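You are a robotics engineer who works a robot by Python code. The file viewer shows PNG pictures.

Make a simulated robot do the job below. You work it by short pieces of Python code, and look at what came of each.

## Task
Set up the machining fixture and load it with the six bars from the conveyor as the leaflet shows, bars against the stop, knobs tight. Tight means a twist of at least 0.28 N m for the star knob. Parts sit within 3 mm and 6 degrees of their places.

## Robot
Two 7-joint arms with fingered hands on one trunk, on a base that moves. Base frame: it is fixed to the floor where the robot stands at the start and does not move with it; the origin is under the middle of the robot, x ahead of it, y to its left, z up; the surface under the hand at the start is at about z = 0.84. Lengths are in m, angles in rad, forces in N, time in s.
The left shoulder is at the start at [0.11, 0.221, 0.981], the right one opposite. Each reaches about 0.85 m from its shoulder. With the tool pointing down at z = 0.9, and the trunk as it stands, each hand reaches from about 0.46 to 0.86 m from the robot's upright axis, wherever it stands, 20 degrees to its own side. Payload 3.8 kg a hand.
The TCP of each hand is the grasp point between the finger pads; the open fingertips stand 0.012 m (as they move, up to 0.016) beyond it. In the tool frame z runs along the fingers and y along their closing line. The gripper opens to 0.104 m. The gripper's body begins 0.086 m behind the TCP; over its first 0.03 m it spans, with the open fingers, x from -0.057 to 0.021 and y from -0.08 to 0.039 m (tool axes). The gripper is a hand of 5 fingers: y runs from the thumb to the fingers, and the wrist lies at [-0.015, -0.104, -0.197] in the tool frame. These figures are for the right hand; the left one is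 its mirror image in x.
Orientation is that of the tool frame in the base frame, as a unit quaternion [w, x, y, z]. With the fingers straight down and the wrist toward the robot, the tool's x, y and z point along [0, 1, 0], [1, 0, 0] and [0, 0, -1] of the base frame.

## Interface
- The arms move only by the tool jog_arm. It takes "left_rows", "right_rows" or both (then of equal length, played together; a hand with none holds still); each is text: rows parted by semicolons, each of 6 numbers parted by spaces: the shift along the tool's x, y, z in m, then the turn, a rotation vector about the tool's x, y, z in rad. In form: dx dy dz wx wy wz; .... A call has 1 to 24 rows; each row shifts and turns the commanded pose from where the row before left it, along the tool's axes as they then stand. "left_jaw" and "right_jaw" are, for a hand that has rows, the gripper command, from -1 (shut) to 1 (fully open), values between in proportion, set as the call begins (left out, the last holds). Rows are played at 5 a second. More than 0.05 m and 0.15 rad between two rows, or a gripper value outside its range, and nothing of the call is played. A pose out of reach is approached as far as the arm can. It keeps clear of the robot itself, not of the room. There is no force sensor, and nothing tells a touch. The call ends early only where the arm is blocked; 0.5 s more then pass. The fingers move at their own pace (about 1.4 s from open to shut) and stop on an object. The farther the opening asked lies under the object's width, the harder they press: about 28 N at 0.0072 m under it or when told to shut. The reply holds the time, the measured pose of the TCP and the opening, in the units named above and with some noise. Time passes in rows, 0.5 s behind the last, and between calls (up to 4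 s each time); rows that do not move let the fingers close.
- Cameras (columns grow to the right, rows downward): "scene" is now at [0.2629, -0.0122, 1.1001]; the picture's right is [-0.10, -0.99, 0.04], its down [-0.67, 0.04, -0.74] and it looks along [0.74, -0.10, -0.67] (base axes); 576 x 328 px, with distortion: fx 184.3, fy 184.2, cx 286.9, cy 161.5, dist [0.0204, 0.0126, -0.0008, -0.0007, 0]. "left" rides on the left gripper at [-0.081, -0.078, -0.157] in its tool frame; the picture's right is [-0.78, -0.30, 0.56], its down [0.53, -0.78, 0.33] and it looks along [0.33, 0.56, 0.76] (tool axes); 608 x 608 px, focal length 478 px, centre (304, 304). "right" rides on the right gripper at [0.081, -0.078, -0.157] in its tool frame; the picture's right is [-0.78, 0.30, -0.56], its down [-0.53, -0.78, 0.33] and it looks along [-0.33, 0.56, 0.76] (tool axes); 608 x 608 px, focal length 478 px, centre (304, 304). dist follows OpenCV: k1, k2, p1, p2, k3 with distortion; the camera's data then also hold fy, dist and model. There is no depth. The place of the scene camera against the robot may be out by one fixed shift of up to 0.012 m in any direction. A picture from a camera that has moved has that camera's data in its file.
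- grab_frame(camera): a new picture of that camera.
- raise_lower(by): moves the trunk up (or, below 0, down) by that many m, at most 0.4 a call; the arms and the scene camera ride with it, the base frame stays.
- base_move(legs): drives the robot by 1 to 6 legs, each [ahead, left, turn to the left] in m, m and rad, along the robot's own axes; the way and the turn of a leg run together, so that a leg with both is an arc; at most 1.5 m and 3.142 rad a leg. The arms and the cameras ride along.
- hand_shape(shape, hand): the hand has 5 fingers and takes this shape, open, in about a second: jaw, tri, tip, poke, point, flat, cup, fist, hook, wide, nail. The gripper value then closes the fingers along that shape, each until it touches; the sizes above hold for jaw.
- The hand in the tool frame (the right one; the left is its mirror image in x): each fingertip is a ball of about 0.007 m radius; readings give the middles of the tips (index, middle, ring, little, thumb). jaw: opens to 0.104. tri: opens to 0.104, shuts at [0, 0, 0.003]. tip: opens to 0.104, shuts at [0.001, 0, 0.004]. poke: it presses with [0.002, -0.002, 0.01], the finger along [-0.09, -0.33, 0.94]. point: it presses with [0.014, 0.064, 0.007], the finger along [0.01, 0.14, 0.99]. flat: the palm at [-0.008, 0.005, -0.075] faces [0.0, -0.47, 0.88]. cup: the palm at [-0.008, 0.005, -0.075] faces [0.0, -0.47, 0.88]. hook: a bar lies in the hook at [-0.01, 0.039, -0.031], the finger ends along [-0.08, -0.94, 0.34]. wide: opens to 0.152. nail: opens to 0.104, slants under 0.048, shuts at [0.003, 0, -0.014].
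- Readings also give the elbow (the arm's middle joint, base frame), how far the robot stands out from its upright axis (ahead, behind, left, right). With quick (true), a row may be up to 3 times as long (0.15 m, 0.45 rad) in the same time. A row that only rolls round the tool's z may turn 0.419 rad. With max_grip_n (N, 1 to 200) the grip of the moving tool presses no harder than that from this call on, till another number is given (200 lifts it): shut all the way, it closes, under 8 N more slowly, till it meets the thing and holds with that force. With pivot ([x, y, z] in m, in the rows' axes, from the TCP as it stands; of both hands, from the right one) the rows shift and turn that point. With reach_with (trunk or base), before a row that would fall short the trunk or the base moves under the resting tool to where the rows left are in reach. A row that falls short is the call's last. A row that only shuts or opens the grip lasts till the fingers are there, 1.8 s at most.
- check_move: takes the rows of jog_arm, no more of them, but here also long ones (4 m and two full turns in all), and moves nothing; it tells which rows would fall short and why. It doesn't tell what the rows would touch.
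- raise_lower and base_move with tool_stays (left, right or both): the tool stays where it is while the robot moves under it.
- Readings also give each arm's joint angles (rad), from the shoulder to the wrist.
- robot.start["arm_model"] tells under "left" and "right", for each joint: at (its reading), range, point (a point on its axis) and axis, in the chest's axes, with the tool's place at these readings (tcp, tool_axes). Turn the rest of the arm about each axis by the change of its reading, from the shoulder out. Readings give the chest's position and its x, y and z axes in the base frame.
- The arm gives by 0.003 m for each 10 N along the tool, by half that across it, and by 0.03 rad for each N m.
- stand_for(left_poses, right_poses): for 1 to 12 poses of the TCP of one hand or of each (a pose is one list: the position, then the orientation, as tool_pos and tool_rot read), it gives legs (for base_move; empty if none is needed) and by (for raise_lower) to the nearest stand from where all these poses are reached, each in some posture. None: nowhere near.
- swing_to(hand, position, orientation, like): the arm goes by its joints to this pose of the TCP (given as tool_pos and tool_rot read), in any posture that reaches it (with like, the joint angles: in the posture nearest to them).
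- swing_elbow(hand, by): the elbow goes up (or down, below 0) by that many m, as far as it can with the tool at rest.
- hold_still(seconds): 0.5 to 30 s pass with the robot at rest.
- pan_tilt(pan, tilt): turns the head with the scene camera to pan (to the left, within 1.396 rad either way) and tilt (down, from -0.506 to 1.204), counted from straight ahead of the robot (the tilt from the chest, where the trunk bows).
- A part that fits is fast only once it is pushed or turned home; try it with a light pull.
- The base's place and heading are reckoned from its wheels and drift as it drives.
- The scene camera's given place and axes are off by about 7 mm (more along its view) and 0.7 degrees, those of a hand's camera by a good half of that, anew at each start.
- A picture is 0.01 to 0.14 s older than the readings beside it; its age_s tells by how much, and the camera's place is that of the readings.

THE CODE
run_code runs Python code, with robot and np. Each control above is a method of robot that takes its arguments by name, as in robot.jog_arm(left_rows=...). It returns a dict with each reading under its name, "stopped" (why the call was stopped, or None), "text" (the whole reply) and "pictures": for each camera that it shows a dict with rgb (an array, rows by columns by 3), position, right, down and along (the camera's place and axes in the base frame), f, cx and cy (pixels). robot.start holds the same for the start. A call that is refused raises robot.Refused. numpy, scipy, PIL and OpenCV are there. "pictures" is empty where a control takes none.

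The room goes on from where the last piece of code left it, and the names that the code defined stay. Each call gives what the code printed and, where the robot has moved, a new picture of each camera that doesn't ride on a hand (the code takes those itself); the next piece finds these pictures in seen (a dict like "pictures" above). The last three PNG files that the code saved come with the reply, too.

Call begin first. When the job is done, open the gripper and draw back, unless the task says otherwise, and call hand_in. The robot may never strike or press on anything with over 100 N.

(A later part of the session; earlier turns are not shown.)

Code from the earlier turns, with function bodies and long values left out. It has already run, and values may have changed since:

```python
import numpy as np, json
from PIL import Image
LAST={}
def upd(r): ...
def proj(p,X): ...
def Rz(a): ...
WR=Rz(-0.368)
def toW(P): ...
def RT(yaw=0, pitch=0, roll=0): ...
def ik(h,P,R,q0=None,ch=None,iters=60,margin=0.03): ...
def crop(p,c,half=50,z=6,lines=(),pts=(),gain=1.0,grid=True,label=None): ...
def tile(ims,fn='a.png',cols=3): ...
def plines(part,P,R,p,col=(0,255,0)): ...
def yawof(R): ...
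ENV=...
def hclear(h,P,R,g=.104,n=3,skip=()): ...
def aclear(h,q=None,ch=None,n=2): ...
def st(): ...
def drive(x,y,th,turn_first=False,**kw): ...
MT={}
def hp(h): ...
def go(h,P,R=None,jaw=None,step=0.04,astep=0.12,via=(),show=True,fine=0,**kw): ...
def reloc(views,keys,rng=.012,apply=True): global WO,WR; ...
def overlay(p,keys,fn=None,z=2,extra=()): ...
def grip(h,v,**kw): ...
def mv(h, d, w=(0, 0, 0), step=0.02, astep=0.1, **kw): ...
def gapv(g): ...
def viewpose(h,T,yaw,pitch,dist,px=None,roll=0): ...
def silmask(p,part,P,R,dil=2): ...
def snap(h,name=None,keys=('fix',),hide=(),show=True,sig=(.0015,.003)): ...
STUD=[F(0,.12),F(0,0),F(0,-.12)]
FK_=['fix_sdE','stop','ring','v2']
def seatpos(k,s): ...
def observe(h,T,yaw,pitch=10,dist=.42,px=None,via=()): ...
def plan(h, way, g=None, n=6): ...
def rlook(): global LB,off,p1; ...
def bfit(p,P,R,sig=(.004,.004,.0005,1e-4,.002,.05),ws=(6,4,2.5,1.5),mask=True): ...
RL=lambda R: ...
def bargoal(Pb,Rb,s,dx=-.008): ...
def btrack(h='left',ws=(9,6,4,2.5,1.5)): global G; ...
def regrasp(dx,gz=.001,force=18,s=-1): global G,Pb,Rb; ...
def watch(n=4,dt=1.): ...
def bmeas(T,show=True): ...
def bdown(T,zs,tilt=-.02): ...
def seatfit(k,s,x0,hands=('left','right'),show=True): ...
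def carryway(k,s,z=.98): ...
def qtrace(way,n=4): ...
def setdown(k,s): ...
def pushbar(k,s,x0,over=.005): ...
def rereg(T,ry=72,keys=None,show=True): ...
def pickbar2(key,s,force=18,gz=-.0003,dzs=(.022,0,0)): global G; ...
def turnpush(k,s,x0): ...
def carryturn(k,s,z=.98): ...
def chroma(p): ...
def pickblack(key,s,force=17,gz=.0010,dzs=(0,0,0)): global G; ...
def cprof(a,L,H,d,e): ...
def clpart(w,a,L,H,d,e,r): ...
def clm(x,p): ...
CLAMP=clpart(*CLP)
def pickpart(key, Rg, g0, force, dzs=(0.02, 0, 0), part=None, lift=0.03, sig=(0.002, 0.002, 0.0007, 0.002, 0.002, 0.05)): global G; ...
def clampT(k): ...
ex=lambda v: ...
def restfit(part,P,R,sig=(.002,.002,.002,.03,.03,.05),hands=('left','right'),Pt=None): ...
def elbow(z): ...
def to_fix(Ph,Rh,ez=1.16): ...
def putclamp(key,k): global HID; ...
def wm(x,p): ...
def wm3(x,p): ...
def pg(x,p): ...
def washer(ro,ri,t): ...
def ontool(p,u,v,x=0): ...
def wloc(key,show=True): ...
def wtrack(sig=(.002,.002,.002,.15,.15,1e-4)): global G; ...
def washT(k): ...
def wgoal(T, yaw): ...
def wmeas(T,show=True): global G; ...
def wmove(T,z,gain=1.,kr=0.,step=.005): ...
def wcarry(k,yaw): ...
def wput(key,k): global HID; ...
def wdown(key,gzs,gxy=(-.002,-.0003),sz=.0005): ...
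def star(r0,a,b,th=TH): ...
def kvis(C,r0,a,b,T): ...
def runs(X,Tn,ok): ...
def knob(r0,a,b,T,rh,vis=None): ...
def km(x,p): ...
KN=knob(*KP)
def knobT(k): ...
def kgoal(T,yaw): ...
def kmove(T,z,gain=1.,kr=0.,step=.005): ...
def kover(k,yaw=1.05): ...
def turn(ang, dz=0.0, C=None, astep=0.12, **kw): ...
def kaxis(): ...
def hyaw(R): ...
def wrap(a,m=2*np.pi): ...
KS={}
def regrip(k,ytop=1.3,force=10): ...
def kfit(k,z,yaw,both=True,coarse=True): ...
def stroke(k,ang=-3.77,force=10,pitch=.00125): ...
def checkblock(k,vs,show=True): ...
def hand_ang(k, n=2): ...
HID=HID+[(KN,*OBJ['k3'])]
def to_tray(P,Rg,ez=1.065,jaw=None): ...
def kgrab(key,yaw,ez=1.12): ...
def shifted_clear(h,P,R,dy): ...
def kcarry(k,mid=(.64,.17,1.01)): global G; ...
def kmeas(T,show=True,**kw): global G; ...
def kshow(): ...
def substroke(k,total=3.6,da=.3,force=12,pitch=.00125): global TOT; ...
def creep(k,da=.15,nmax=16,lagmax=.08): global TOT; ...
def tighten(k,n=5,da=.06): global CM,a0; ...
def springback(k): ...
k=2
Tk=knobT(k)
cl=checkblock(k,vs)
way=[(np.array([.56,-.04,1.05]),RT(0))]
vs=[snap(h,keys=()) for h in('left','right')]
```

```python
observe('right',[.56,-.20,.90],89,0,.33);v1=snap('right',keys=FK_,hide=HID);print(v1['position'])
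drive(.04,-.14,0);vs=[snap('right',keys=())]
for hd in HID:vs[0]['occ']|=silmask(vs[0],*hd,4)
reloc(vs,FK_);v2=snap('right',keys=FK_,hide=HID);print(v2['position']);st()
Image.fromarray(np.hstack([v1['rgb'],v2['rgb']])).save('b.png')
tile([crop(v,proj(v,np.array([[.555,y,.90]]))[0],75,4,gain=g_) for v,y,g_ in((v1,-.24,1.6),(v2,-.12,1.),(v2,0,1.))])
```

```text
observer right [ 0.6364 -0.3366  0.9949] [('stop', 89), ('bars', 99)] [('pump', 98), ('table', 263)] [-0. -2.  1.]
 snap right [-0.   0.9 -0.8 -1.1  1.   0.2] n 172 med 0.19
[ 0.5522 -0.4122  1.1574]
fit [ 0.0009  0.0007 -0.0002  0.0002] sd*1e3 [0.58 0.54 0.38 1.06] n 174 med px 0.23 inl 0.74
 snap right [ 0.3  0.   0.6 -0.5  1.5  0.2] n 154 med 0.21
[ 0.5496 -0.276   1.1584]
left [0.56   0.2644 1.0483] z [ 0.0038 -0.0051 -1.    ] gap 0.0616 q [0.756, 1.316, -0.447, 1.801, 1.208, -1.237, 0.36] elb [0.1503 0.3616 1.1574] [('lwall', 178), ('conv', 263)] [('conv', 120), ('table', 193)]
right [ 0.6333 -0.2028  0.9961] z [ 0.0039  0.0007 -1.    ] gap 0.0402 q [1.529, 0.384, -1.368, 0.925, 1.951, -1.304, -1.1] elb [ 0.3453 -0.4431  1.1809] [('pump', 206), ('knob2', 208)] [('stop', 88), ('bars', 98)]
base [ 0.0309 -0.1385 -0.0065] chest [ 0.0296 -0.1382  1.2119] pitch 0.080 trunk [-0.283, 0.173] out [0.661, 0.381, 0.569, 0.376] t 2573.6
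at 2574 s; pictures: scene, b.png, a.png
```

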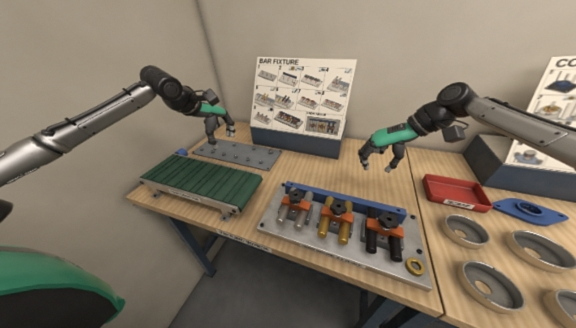

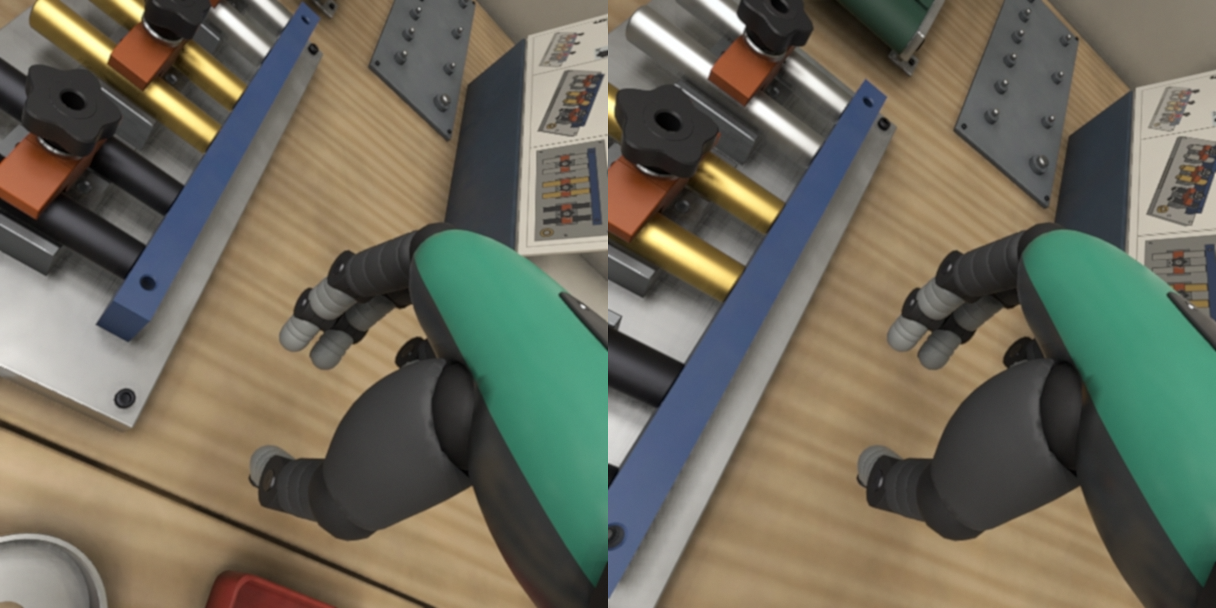

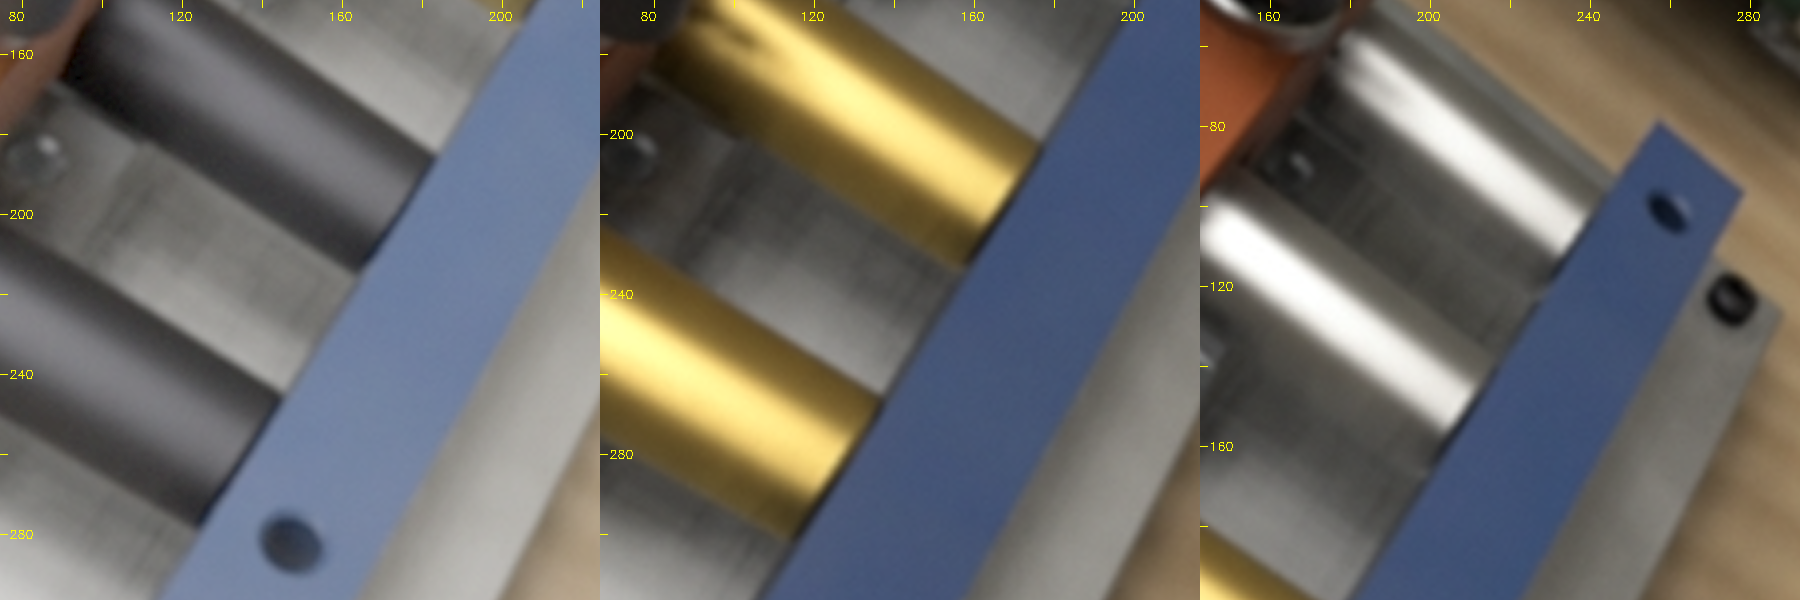

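```python
print('start in W',toW([0,0,0]),yawof(WR))
mv('right',[-.03,-.02,.08]);
for T in([.495,-.12,.93],):
  for yaw in(30,50,70,90):
    for pitch in(35,50,65):
      for dist in(.42,):
        Pv,Rv=viewpose('right',T,yaw,pitch,dist,px=(200,200));C=Pv+Rv@MT['right'];q,e=ik('right',Pv,Rv,np.array(LAST['right_joint angles']))
        print(yaw,pitch,np.round(Pv,3),'cam',np.round(C,3),np.round(q,2),round(e,4),hclear('right',Pv,Rv,.04,2),aclear('right',q))
```

```text
start in W [ 0.0547  0.0042 -0.    ] -0.3585468342343441
30 35 [ 0.309 -0.298  0.96 ] cam [ 0.136 -0.305  1.044] [ 1.56  1.87 -2.53  2.48  1.31  0.46 -0.52] 0.071 [('bars', 108), ('table', 123)] [('table', 209), ('plate', 246)]
30 50 [ 0.31  -0.298  0.895] cam [ 0.122 -0.313  0.936] [ 0.77  1.53 -2.04  2.4   1.41  1.01 -0.77] 0.0 [('table', 75), ('plate', 85)] [('table', 223), ('plate', 257)]
30 65 [ 0.325 -0.289  0.831] cam [ 0.133 -0.306  0.827] [ 0.28  1.18 -1.59  1.94  1.15  1.26 -0.59] 0.0 [('table', 29), ('plate', 60)] [('table', 193), ('plate', 235)]
50 35 [ 0.381 -0.351  0.96 ] cam [ 0.22  -0.417  1.044] [ 1.67  1.91 -2.14  2.37  2.83 -0.33 -1.79] 0.0 [('bars', 81), ('plate', 84)] [('table', 201), ('pump', 204)]
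50 50 [ 0.382 -0.35   0.895] cam [ 0.21  -0.429  0.936] [ 2.    2.11 -2.54  2.26  2.83 -0.55 -2.01] 0.0601 [('table', 20), ('plate', 35)] [('table', 170), ('pump', 206)]
50 65 [ 0.393 -0.337  0.831] cam [ 0.218 -0.419  0.827] [-0.42  0.67 -0.08  1.66  2.83 -0.99 -2.34] 0.0 [('table', -13), ('plate', -7)] [('table', 72), ('plate', 183)]
70 35 [ 0.467 -0.376  0.96 ] cam [ 0.338 -0.493  1.044] [ 0.76  1.46 -1.04  1.81  2.83 -0.82 -1.73] 0.0 [('knob2', 80), ('pump', 81)] [('pump', 81), ('table', 173)]
70 50 [ 0.467 -0.375  0.895] cam [ 0.333 -0.507  0.936] [ 0.16  1.1  -0.46  1.54  2.79 -1.06 -1.94] 0.0 [('table', 19), ('plate', 37)] [('table', 53), ('pump', 65)]
70 65 [ 0.473 -0.358  0.831] cam [ 0.337 -0.495  0.827] [ 0.27  0.76 -0.53  1.09  2.82 -1.38 -2.15] 0.0 [('table', -65), ('plate', -11)] [('table', -65), ('pump', 77)]
90 35 [ 0.556 -0.37   0.96 ] cam [ 0.475 -0.524  1.044] [ 1.08  0.89 -1.05  1.06  2.5  -1.45 -1.66] 0.0 [('stop', 73), ('pump', 77)] [('pump', 76), ('table', 173)]
90 50 [ 0.556 -0.369  0.895] cam [ 0.475 -0.539  0.936] [ 1.    0.61 -1.    0.53  2.63 -1.71 -1.95] 0.0 [('table', 19), ('plate', 33)] [('table', 53), ('pump', 58)]
90 65 [ 0.556 -0.351  0.831] cam [ 0.475 -0.527  0.827] [ 0.88  0.47 -0.84  0.36  2.66 -1.85 -2.05] 0.0478 [('table', -65), ('plate', -16)] [('table', -30), ('pump', 84)]
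at 2575 s; pictures: scene
```

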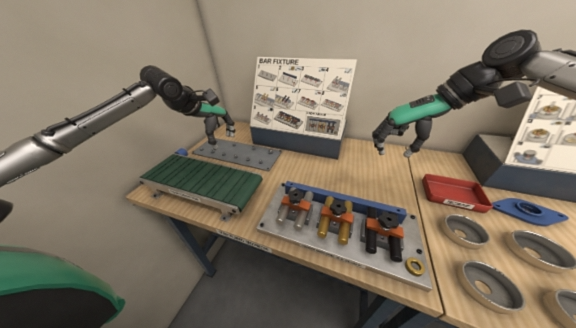

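```python
Pv,Rv=viewpose('right',[.495,-.13,.93],62,30,.40,px=(200,200));print(Pv,Pv+Rv@MT['right'])
way=[(np.array([.50,-.34,1.06]),RT(np.radians(75),np.radians(18))),(Pv,Rv)];plan('right',way)
```

```text
[ 0.4431 -0.36    0.9749] [ 0.303  -0.451   1.0719]
 plan q [ 0.97  1.62 -1.26  2.08  2.76 -0.56 -1.57] err 0.0000 [('knob2', 72), ('bars', 85), ('plate', 93), ('stud3', 102)] | every row is in reach
at 2575 s; pictures: scene
```

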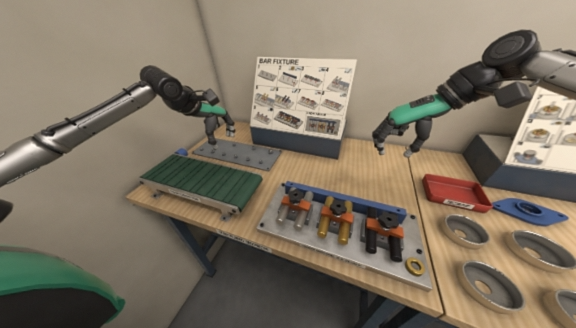

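```python
drive(.04,-.28,0);way=[(Pv,Rv)];plan('right',way);st()
```

```text
plan q [ 1.05  1.33 -1.34  2.27  1.75 -0.26 -0.55] err 0.0000 [('knob2', 72), ('bars', 85), ('a_pump', 90), ('plate', 93)] | every row is in reach
left [0.5688 0.1198 1.0476] z [ 0.0038 -0.0051 -1.    ] gap 0.0616 q [0.756, 1.316, -0.447, 1.801, 1.208, -1.237, 0.36] elb [0.1573 0.217  1.1604] [('conv', 262), ('knob0', 265)] [('conv', 122), ('knob0', 124)]
right [ 0.612  -0.3658  1.0751] z [ 0.0046 -0.0033 -1.    ] gap 0.0402 q [1.614, 0.522, -1.3, 1.141, 1.957, -1.401, -0.949] elb [ 0.3418 -0.6246  1.2077] [('pump', 100), ('table', 291)] [('knob2', 155), ('stop', 163)]
base [ 0.0449 -0.2807 -0.0085] chest [ 0.0375 -0.2788  1.2125] pitch 0.080 trunk [-0.283, 0.173] out [0.634, 0.382, 0.57, 0.415] t 2577.1
at 2577 s; pictures: scene
```

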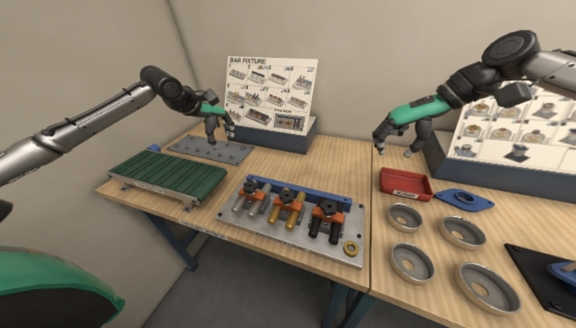

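```python
go('right',Pv+[0,-.005,.005],Rv,step=.025,astep=.08);v3=snap('right',keys=FK_,hide=HID)
Image.fromarray(v3['rgb']).resize((1216,1216),Image.BICUBIC).save('b.png')
tile([crop(v3,proj(v3,np.array([[.495,STUD[j][1],.925]]))[0],r_,z_,gain=1.7) for j,r_,z_ in((0,50,6),(1,60,5),(2,75,4))])
```

```text
right at [ 0.4425 -0.3645  0.9791] err [-0.6  0.6 -0.8] [0.1  0.16 0.01] gap 0.0402 q [1.026, 1.344, -1.299, 2.272, 1.796, -0.276, -0.592] [('pump', 111), ('table', 208)]
 snap right [ 2.3 -0.5 -0.2 -0.2  0.9 -0.7] n 188 med 0.25
at 2580 s; pictures: scene, b.png, a.png
```

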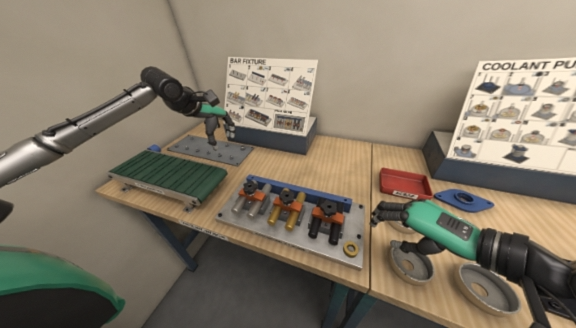

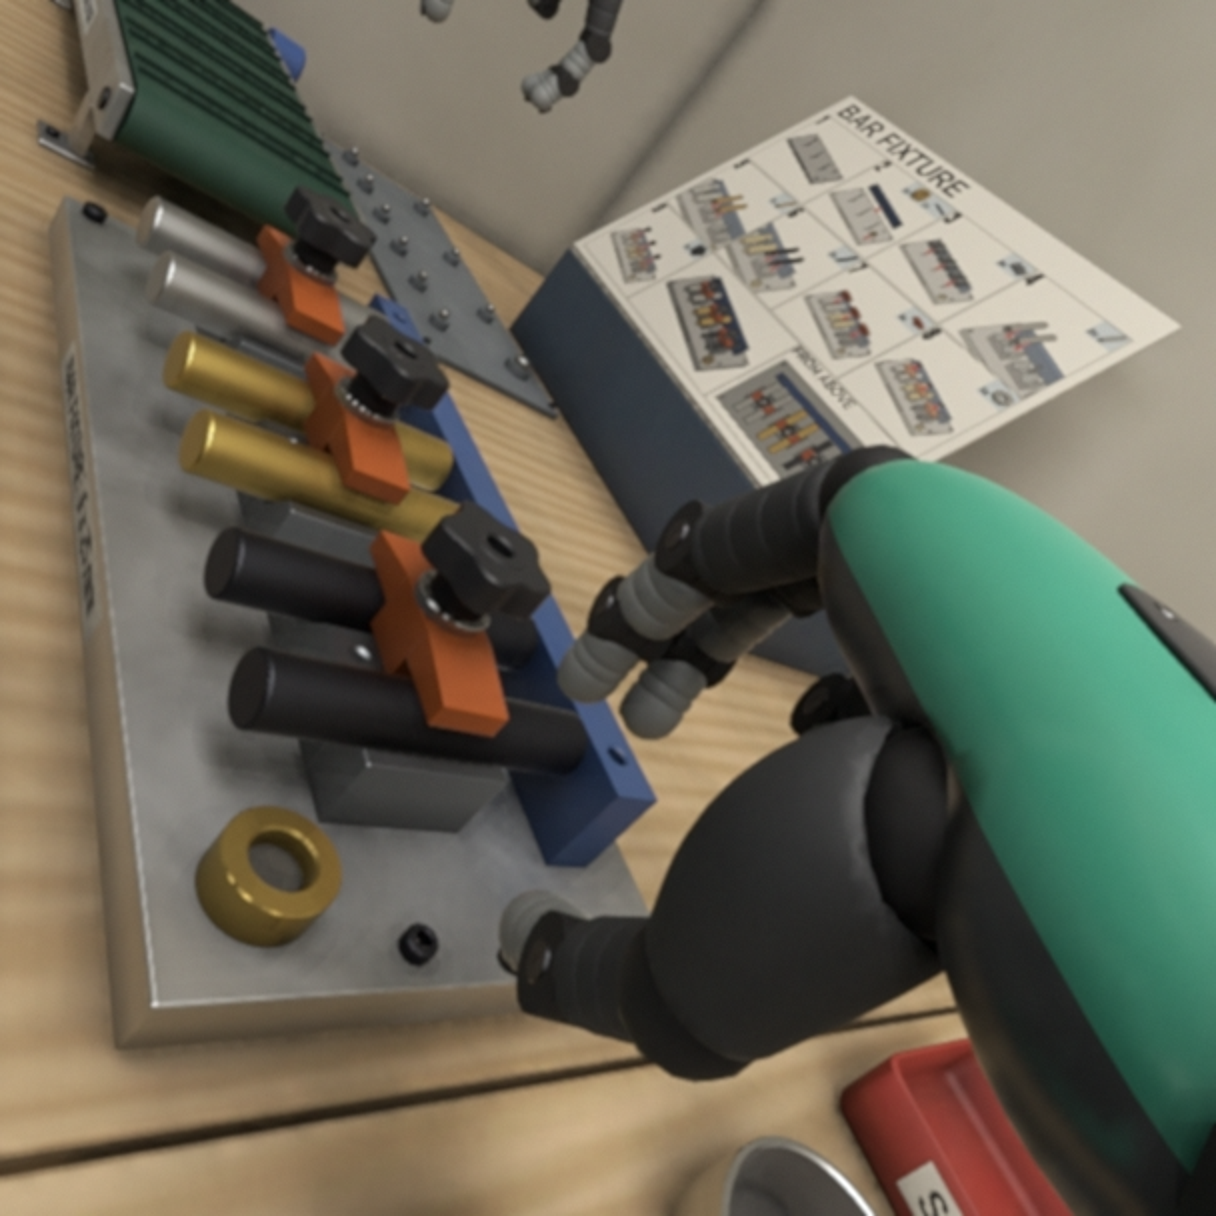

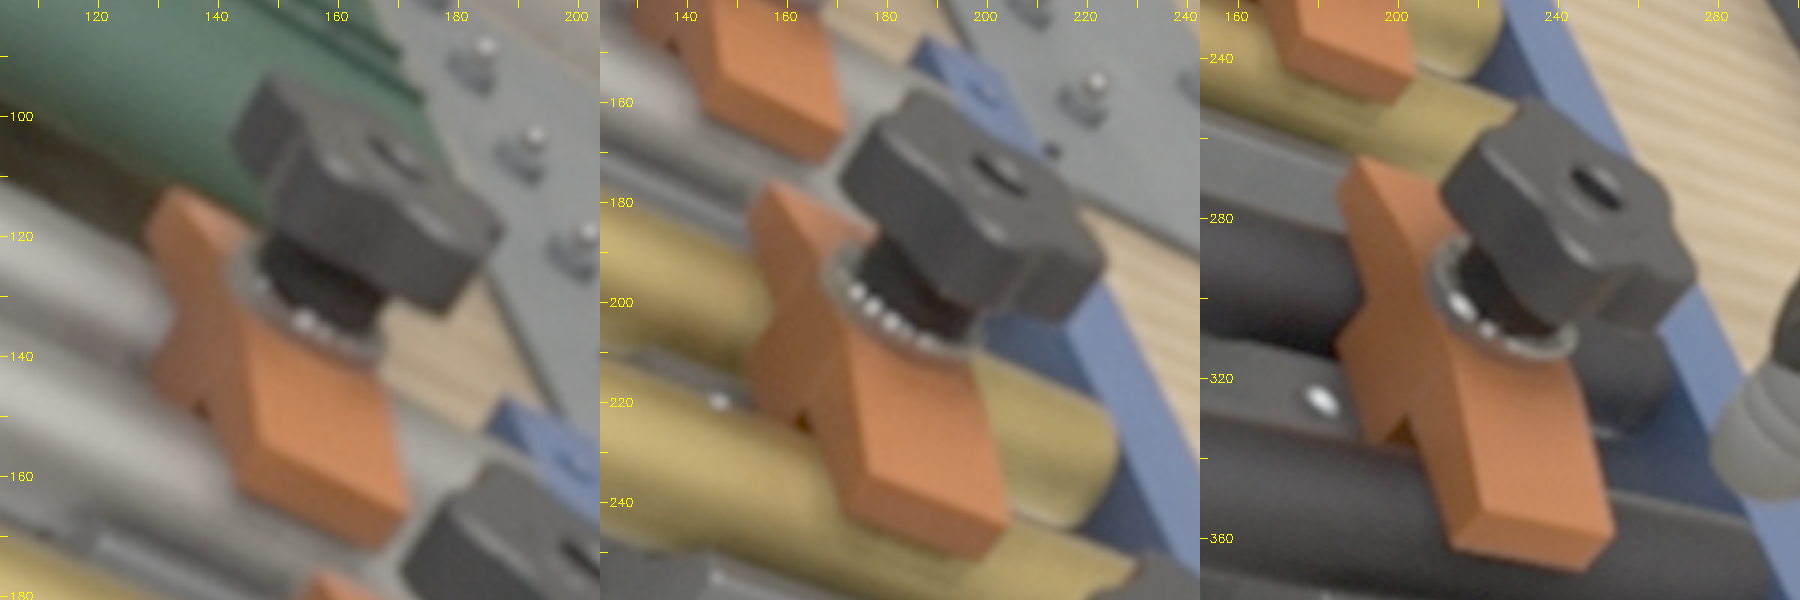

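```python
way=[(np.array([.50,-.42,1.12]),RT(np.radians(70),np.radians(15)))];plan('right',way,g=.104);go('right',*way[0],step=.025,astep=.08)
grip('right',1);P,R=hp('left');way=[(np.array([.57,.16,1.11]),RT(0))];plan('left',way,g=.104);go('left',*way[0],step=.025);grip('left',1)
upd(robot.hold_still(seconds=2));st()
vs=[snap(h,keys=FK_,hide=HID) for h in('left','right')];tile([v['rgb'] if False else overlay(v,(),z=1) if False else Image.fromarray(v['rgb']) for v in vs]) if False else Image.fromarray(np.hstack([v['rgb'] for v in vs])).save('b.png')
for j in range(3):checkblock(j,[v3,vs[1]])
```

```text
plan q [ 1.42  1.16 -1.09  1.94  2.01 -1.05 -0.53] err 0.0000 [('knob2', 85), ('a_pump', 108), ('stud3', 111), ('bars', 117)] | every row is in reach
right at [ 0.5009 -0.4215  1.1188] err [ 0.9 -1.5 -1.2] [-0.12 -0.35 -0.15] gap 0.0402 q [1.435, 1.166, -1.103, 1.937, 2.016, -1.042, -0.538] [('pump', 145), ('table', 311)]
gap 0.1006 [[0.0078, 0.057, 0.0027], [-0.0092, 0.0589, 0.0039], [-0.0251, -0.0069, -0.0565], [-0.0364, -0.0095, -0.0616], [0.0006, -0.06, 0.0017]]
 plan q [ 0.92  1.28 -0.41  1.66  1.26 -1.4   0.21] err 0.0000 [('conv', 133), ('knob0', 136), ('stop', 159), ('a_conv', 266)] | every row is in reach
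left at [0.5687 0.1596 1.1086] err [-1.3 -0.4 -1.4] [-0.23 -0.24 -0.41] gap 0.0616 q [0.897, 1.293, -0.398, 1.67, 1.271, -1.384, 0.213] [('conv', 283), ('table', 310)]
gap 0.097 [[-0.0099, 0.0539, 0.0038], [0.008, 0.0584, 0.0039], [0.025, -0.0075, -0.0551], [0.0359, -0.0092, -0.0619], [0.0004, -0.0604, 0.0013]]
left [0.569  0.1594 1.1076] z [ 0.0038 -0.0051 -1.    ] gap 0.097 q [0.897, 1.293, -0.398, 1.672, 1.271, -1.384, 0.215] elb [0.1681 0.2135 1.1666] [('conv', 283), ('table', 310)] [('conv', 179), ('knob0', 194)]
right [ 0.502  -0.4213  1.1211] z [ 0.0941  0.2422 -0.9656] gap 0.1006 q [1.435, 1.164, -1.103, 1.936, 2.016, -1.042, -0.536] elb [ 0.2111 -0.7611  1.1925] [('pump', 144), ('table', 311)] [('pump', 193), ('knob2', 197)]
base [ 0.0449 -0.2805 -0.0085] chest [ 0.0375 -0.2809  1.2119] pitch 0.080 trunk [-0.283, 0.173] out [0.596, 0.382, 0.564, 0.553] t 2593.2
 snap left [ 0.1 -0.2 -0.  -0.1 -0.3 -0.4] n 38 med 0.11
 snap right [ 1.1  2.4 -1.   1.  -4.1 -1.2] n 244 med 0.46
 clamp 0 [ 0.3 -0.9  0.2] tilt [-0.005  0.001] yaw -0.8 deg med 0.31 n 106
  bar 1 [ 1.   0.6 -0.2] [ 1.     0.001 -0.002] n 55
  bar -1 [ 0.5  0.3 -0.2] [ 1.     0.005 -0.   ] n 48
 clamp 1 [ 0.1 -0.8  0.2] tilt [-0.004  0.005] yaw -1.5 deg med 0.24 n 106
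  bar 1 [ 1.   0.9 -0.5] [ 1.     0.007 -0.008] n 58
  bar -1 [ 0.9 -0.5  0.1] [ 1.     0.004 -0.005] n 62
 clamp 2 [ 0.1 -0.6  0.5] tilt [-0.006  0.003] yaw -1.1 deg med 0.18 n 115
  bar 1 [1.3 0.7 0. ] [ 1.     0.008 -0.009] n 45
  bar -1 [ 0.9 -0.  -0.2] [ 1.     0.017 -0.006] n 64
at 2594 s; pictures: scene, b.png
```

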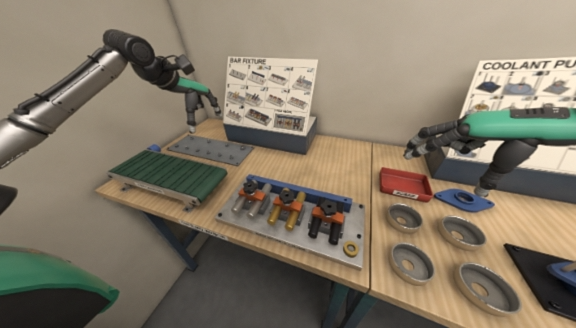

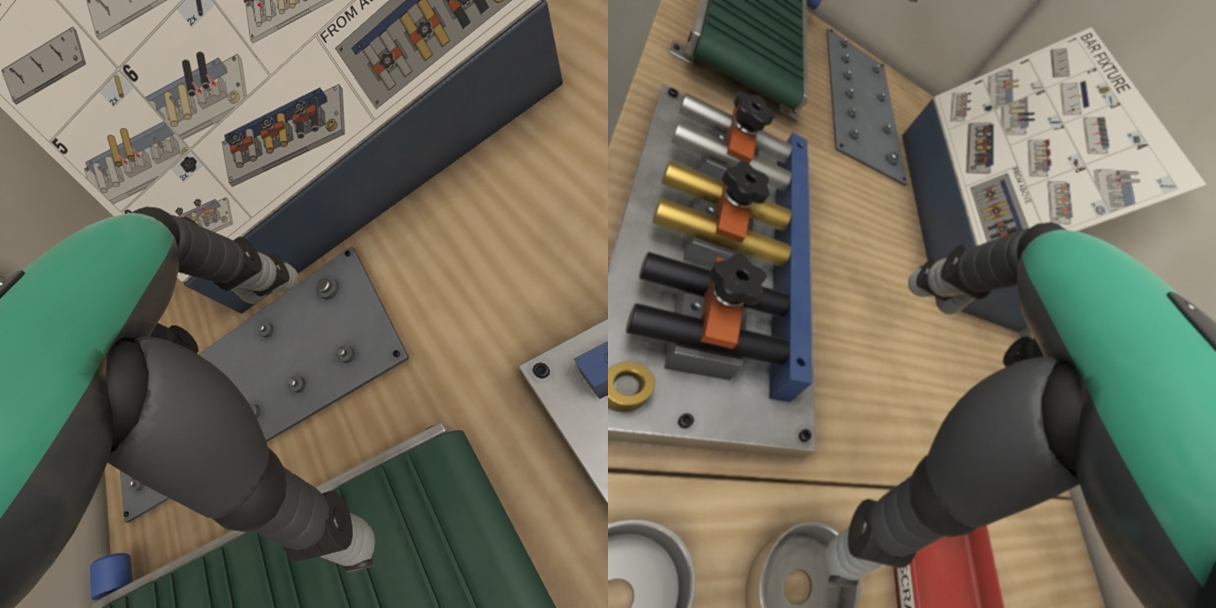

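Request:
hand_in()

```text
Handed in.
```

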